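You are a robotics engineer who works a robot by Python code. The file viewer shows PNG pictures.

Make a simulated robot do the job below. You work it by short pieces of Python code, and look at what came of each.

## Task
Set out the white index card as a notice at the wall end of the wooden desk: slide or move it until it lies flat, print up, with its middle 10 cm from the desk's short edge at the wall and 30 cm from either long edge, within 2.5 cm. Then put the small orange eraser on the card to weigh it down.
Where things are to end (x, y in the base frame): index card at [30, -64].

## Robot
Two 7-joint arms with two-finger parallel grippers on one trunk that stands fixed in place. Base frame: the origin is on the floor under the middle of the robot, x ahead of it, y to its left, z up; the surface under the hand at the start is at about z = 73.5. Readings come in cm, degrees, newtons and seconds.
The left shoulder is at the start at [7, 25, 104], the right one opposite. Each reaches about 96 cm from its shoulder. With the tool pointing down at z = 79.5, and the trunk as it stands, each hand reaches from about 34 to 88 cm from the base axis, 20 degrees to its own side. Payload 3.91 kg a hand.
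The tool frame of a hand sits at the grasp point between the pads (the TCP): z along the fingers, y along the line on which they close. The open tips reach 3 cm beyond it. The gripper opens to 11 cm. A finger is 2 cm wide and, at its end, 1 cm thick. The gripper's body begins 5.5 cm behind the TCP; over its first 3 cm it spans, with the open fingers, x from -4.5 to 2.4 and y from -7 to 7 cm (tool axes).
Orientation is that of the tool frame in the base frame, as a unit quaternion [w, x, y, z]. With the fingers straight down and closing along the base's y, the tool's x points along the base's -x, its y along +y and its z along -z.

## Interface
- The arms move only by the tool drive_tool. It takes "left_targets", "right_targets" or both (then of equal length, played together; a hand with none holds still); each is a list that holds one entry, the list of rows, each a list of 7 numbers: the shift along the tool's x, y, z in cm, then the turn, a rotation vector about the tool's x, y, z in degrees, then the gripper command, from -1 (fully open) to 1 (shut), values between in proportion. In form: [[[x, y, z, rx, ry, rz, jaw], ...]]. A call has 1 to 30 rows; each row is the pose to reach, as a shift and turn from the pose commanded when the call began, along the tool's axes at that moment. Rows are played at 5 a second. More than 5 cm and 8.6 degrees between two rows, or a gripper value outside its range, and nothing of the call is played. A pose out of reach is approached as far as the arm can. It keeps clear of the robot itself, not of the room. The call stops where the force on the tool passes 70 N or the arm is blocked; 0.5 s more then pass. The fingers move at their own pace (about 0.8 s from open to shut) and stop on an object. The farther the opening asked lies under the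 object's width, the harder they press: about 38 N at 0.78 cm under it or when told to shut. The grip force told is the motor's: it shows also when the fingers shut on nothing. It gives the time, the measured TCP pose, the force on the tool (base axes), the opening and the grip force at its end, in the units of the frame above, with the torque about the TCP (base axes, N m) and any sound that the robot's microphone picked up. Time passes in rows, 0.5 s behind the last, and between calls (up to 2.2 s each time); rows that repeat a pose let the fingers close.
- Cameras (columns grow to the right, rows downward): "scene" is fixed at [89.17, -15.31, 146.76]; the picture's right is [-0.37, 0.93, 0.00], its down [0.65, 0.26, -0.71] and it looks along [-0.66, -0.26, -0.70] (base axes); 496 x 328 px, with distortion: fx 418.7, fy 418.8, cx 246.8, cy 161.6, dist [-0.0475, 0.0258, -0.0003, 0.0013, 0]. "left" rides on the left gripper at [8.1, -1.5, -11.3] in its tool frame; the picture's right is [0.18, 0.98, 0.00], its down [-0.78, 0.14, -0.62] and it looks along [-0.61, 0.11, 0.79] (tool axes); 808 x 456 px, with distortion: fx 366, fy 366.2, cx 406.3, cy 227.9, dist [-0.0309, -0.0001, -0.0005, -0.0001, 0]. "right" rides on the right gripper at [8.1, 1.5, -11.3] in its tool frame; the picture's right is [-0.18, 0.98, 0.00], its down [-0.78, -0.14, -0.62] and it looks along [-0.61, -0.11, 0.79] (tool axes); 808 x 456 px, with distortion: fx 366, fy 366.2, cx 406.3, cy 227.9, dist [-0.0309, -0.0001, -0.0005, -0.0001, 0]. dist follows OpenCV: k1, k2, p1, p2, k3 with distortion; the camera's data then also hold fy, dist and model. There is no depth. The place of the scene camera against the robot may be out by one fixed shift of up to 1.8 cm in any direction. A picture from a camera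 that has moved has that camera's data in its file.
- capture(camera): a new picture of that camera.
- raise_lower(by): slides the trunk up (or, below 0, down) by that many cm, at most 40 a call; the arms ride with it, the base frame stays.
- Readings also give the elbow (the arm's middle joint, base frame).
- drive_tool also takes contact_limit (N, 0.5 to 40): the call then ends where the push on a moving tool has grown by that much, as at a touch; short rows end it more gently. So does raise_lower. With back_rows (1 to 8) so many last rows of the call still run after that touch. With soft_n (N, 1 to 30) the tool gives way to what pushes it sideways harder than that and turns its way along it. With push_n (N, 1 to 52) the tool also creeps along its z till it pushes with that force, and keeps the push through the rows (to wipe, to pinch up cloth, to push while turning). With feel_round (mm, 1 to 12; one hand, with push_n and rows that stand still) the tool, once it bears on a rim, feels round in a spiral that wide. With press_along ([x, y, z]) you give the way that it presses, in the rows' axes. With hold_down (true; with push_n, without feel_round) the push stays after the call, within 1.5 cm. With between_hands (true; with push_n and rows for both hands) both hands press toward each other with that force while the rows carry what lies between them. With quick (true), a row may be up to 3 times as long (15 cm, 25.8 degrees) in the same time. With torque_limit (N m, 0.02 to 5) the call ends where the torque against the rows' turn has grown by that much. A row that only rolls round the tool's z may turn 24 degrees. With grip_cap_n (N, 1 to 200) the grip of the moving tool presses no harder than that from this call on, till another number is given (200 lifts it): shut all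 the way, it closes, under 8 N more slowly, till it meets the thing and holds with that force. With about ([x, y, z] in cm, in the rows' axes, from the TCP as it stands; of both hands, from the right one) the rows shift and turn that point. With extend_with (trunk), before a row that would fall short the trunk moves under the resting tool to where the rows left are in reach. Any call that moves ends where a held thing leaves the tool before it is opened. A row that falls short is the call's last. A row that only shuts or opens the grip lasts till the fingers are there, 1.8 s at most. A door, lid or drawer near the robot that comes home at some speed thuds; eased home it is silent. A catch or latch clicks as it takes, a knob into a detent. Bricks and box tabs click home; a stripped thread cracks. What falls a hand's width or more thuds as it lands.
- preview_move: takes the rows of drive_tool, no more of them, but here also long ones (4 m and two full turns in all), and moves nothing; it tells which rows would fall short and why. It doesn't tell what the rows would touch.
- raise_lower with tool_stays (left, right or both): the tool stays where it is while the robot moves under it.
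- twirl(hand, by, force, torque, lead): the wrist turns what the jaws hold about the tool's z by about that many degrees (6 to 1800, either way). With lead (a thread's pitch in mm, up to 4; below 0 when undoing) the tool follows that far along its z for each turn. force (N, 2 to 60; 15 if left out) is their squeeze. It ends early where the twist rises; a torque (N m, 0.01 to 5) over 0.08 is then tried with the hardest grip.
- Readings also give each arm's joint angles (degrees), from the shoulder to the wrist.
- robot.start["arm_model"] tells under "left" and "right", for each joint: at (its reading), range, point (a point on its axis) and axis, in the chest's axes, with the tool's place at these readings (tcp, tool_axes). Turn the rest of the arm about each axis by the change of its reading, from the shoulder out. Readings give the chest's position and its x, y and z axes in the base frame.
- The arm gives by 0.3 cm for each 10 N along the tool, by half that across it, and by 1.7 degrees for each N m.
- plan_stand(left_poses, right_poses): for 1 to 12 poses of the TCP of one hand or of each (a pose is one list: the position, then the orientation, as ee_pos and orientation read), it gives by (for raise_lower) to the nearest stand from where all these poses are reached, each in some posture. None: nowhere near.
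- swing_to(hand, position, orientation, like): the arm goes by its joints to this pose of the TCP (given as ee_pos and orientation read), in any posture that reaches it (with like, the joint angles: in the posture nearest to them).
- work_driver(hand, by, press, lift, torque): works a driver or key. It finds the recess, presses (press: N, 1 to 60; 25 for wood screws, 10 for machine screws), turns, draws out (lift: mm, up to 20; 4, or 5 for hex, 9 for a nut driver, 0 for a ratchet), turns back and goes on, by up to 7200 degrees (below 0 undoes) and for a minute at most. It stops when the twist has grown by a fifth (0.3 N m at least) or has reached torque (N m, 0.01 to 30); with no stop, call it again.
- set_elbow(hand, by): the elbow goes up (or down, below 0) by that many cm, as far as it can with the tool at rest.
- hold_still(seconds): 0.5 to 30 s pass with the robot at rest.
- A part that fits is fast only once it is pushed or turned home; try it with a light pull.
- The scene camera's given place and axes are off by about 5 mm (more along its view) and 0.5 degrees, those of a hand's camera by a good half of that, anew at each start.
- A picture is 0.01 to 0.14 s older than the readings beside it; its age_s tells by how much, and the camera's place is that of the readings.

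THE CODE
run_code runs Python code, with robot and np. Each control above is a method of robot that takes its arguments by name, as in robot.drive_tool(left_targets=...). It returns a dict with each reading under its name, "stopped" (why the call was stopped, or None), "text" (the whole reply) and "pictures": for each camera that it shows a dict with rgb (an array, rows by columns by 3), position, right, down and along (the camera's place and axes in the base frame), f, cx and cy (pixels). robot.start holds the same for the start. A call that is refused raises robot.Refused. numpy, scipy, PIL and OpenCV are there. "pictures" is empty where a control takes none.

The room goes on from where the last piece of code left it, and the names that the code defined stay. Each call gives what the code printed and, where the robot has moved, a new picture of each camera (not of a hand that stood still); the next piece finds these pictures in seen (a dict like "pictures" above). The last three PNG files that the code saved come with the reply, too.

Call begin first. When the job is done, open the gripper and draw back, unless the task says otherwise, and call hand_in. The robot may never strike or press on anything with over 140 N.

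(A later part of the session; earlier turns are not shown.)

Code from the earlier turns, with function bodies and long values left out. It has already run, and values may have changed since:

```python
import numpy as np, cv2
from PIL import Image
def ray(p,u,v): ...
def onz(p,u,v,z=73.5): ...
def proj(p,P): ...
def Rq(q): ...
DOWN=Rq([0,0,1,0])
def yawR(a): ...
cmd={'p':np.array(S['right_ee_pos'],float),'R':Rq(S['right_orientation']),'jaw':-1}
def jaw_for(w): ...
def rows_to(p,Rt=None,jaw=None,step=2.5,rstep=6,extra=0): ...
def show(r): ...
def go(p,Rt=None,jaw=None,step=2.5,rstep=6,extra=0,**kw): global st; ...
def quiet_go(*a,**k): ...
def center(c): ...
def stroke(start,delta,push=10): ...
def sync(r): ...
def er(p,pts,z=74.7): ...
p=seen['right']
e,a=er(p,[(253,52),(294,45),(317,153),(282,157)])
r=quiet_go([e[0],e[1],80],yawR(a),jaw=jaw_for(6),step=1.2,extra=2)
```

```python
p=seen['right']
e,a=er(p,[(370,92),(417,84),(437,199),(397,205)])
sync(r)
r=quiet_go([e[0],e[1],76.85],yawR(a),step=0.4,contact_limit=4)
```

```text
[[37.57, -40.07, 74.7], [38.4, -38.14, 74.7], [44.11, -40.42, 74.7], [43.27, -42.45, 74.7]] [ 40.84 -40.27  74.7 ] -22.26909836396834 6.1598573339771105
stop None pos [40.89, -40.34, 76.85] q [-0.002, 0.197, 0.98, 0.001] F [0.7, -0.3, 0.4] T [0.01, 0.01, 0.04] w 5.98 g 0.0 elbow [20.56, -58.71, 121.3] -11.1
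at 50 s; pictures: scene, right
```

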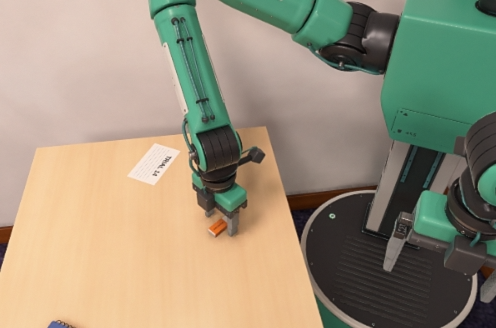

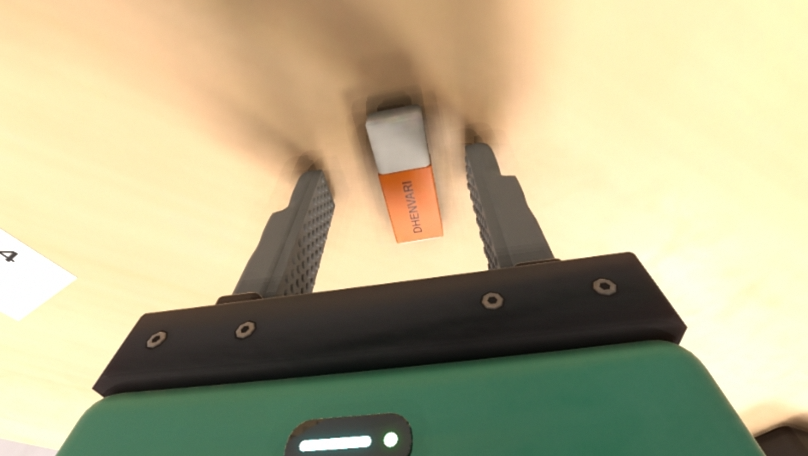

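```python
r=quiet_go(cmd['p'],jaw=1,extra=7,grip_cap_n=12)
sync(r)
if 1.6<r['right_width']<2.8:
    r=quiet_go(cmd['p']+np.array([0,0,6]),step=0.8,extra=1)
```

```text
stop None pos [40.93, -40.36, 76.82] q [-0.003, 0.197, 0.98, 0.0] F [-0.7, 1.0, -0.1] T [-0.01, -0.03, -0.01] w 2.14 g 9.8 elbow [20.26, -58.32, 121.15] -11.1
stop None pos [40.78, -40.37, 82.81] q [-0.003, 0.197, 0.98, 0.0] F [0.2, 0.1, -0.1] T [0.03, -0.01, 0.0] w 2.14 g 9.4 elbow [16.62, -58.43, 123.45] -14.3
at 57 s; pictures: scene, right
```

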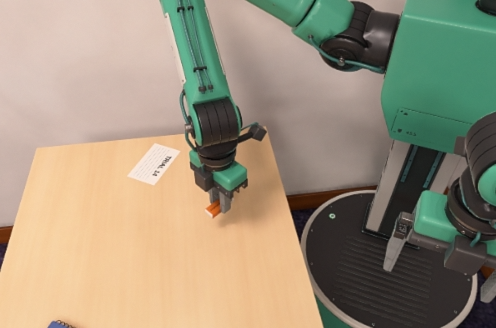

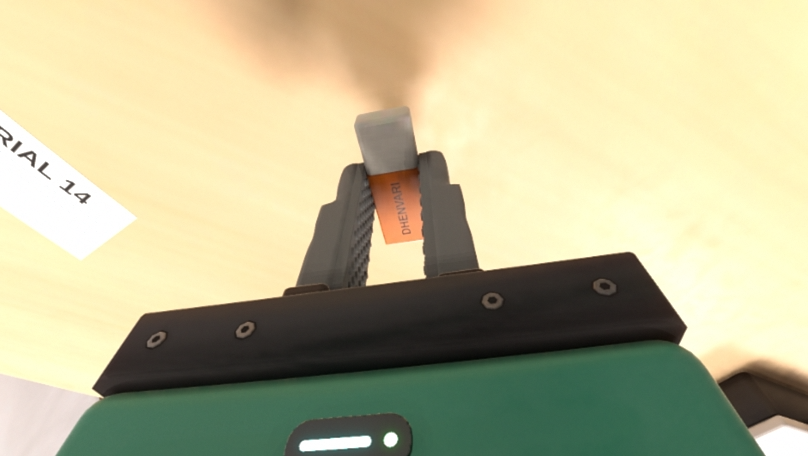

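```python
sync(r)
r=quiet_go([30.05,-64.3,82.5],DOWN,step=1.5,extra=2)
```

```text
stop None pos [30.15, -64.46, 82.51] q [0.001, -0.001, 1.0, 0.001] F [0.4, 0.4, -0.5] T [-0.01, 0.02, 0.04] w 2.14 g 10.1 elbow [0.7, -58.87, 123.97] -28.4
at 61 s; pictures: scene, right
```

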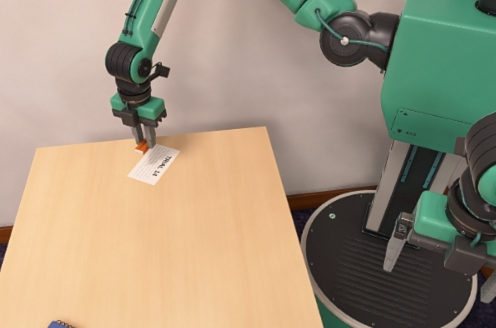

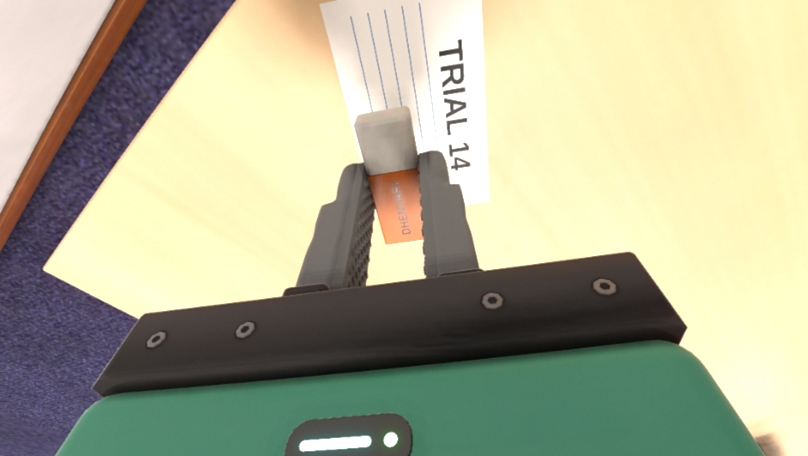

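```python
p=seen['right']
print([onz(p,*q).round(2) for q in [(320,4),(490,202)]])
sync(r)
r=quiet_go([30.05,-64.25,78.2],DOWN,step=0.8,extra=1)
sync(r)
r=quiet_go([30.05,-64.25,76.55],DOWN,step=0.12,contact_limit=2.5)
```

```text
[array([ 23.65, -67.35,  73.5 ]), array([ 36.62, -59.82,  73.5 ])]
stop None pos [30.07, -64.2, 78.31] q [0.001, -0.001, 1.0, 0.0] F [-0.1, -0.2, 0.3] T [0.0, -0.02, 0.01] w 2.14 g 9.6 elbow [2.07, -60.54, 122.25] -28.0
stop stopped in row 13 (right hand): the force on the tool changed by as much as was asked; the commanded pose now lies on the row's line, as far along as the tool got pos [29.96, -64.18, 76.98] q [0.001, -0.001, 1.0, 0.0] F [-0.7, 0.0, 0.1] T [-0.01, -0.02, 0.03] w 2.14 g 9.8 elbow [2.74, -60.64, 121.47] -27.5
at 66 s; pictures: scene, right
```

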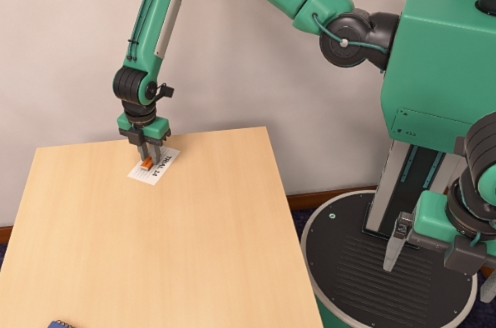

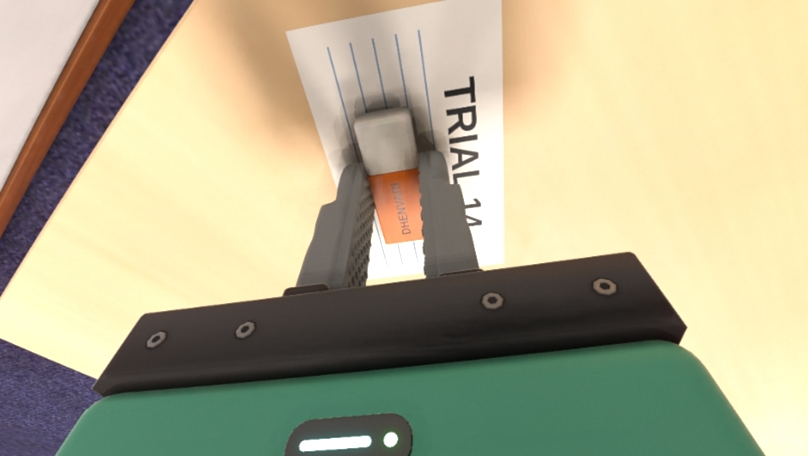

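```python
r=quiet_go(cmd['p']+np.array([0,0,-0.1]),extra=2)
r=quiet_go(cmd['p'],jaw=jaw_for(4.5),extra=5)
r=quiet_go(cmd['p']+np.array([0,0,7]),step=0.8)
sync(r)
r=quiet_go([30,-60,92],DOWN,jaw=-1,step=1.5,extra=2)
```

```text
stop None pos [29.96, -64.17, 76.97] q [0.001, -0.001, 1.0, 0.0] F [-1.9, -1.6, 3.3] T [-0.01, 0.06, 0.02] w 2.14 g 9.5 elbow [2.56, -60.51, 121.49] -27.6
stop None pos [29.98, -64.18, 76.95] q [0.001, -0.001, 1.0, 0.001] F [-0.3, 1.0, 0.5] T [0.02, -0.02, -0.04] w 4.55 g 0.0 elbow [2.56, -60.51, 121.49] -27.6
stop None pos [30.07, -64.19, 83.68] q [0.001, -0.001, 1.0, 0.001] F [0.1, 0.6, 0.9] T [-0.01, 0.0, -0.02] w 4.55 g 0.1 elbow [0.3, -58.61, 124.53] -28.6
stop None pos [30.08, -59.96, 92.06] q [-0.001, -0.001, 1.0, 0.001] F [0.5, -0.3, -0.4] T [0.01, -0.01, -0.01] w 10.98 g 0.0 elbow [-2.8, -55.16, 128.26] -29.6
at 72 s; pictures: scene, right
```

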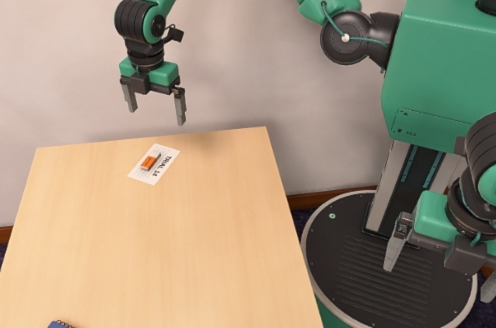

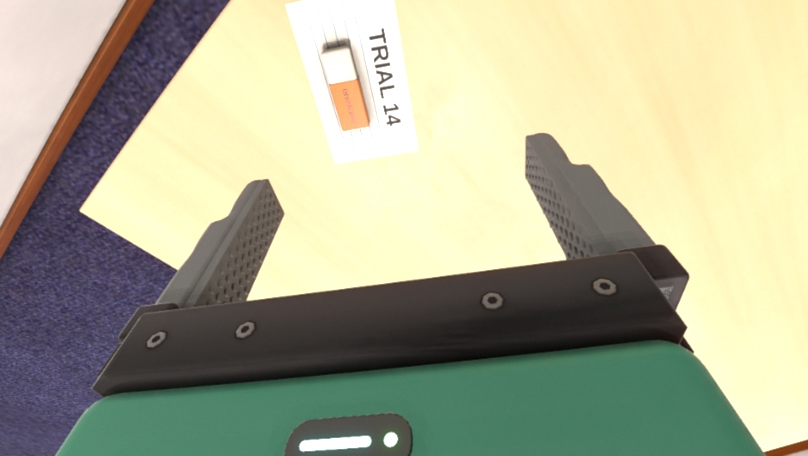

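```python
p=seen['right']
C=np.array([onz(p,*q) for q in [(285,4),(418,151),(334,164)]]); print(C.round(2),(C[0]+C[1])/2)
er(p,[(321,53),(349,47),(369,126),(342,131)])
sync(r)
r=quiet_go([36,-50,100],DOWN,step=2,extra=2)
print(robot.hold_still(seconds=4)['stopped'])
s=robot.capture(camera='scene')['pictures']['scene']
Image.fromarray(s['rgb'][115:215,105:205]).resize((800,800),Image.LANCZOS).save('s.png')
```

```text
[[ 23.67 -67.4   73.5 ]
 [ 36.57 -59.97  73.5 ]
 [ 36.48 -67.69  73.5 ]] [ 30.1223878 -63.6840917  73.5      ]
[[27.04, -65.6, 74.7], [27.02, -63.49, 74.7], [33.07, -63.49, 74.7], [33.09, -65.78, 74.7]] [ 30.06 -64.59  74.7 ] -0.7967165533596805 6.051040627308884
stop None pos [35.95, -49.88, 99.86] q [0.0, 0.0, 1.0, -0.003] F [-0.2, 0.0, -0.6] T [0.0, 0.01, 0.0] w 10.98 g 0.0 elbow [0.69, -54.99, 130.12] -26.5
None
at 79 s; pictures: scene, right, s.png
```

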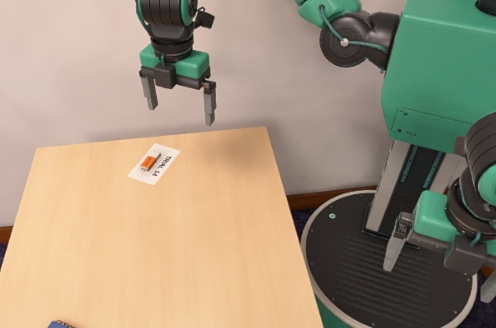

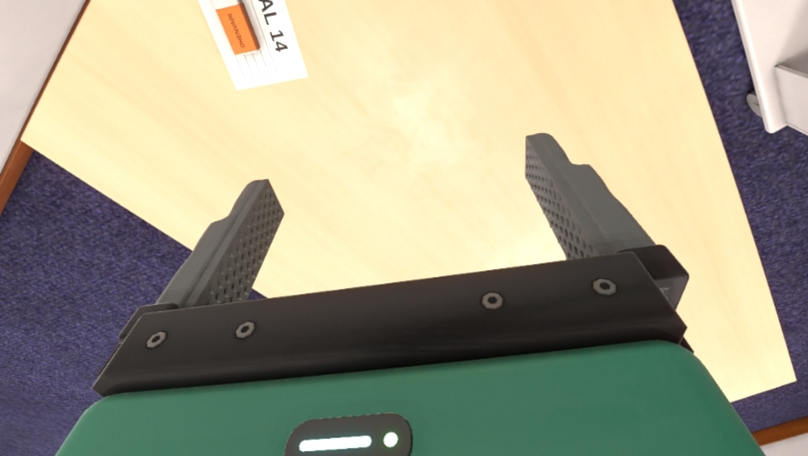

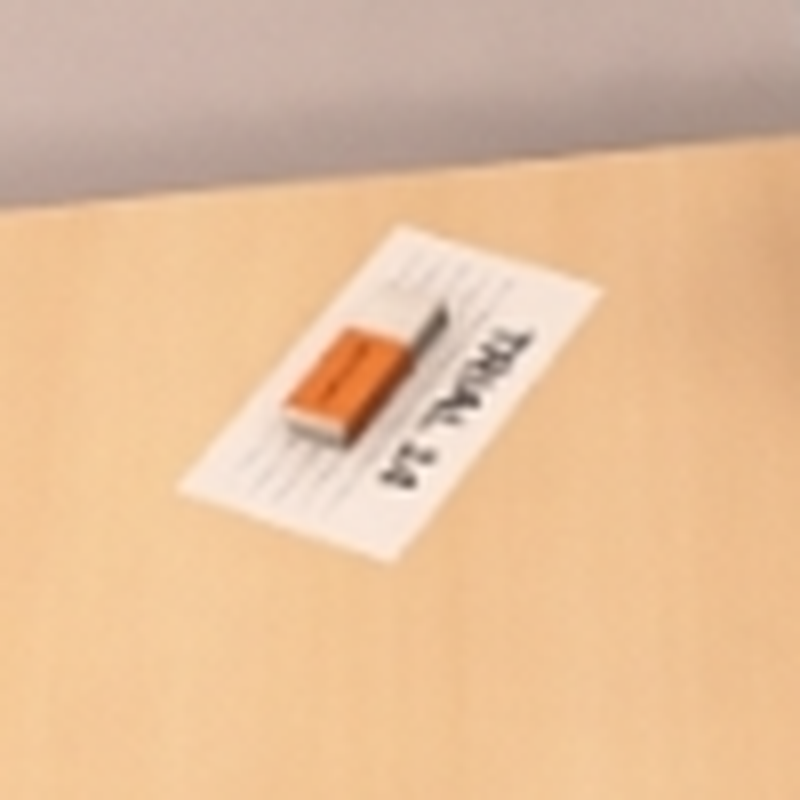

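Request:
hand_in()

```text
Handed in.
```

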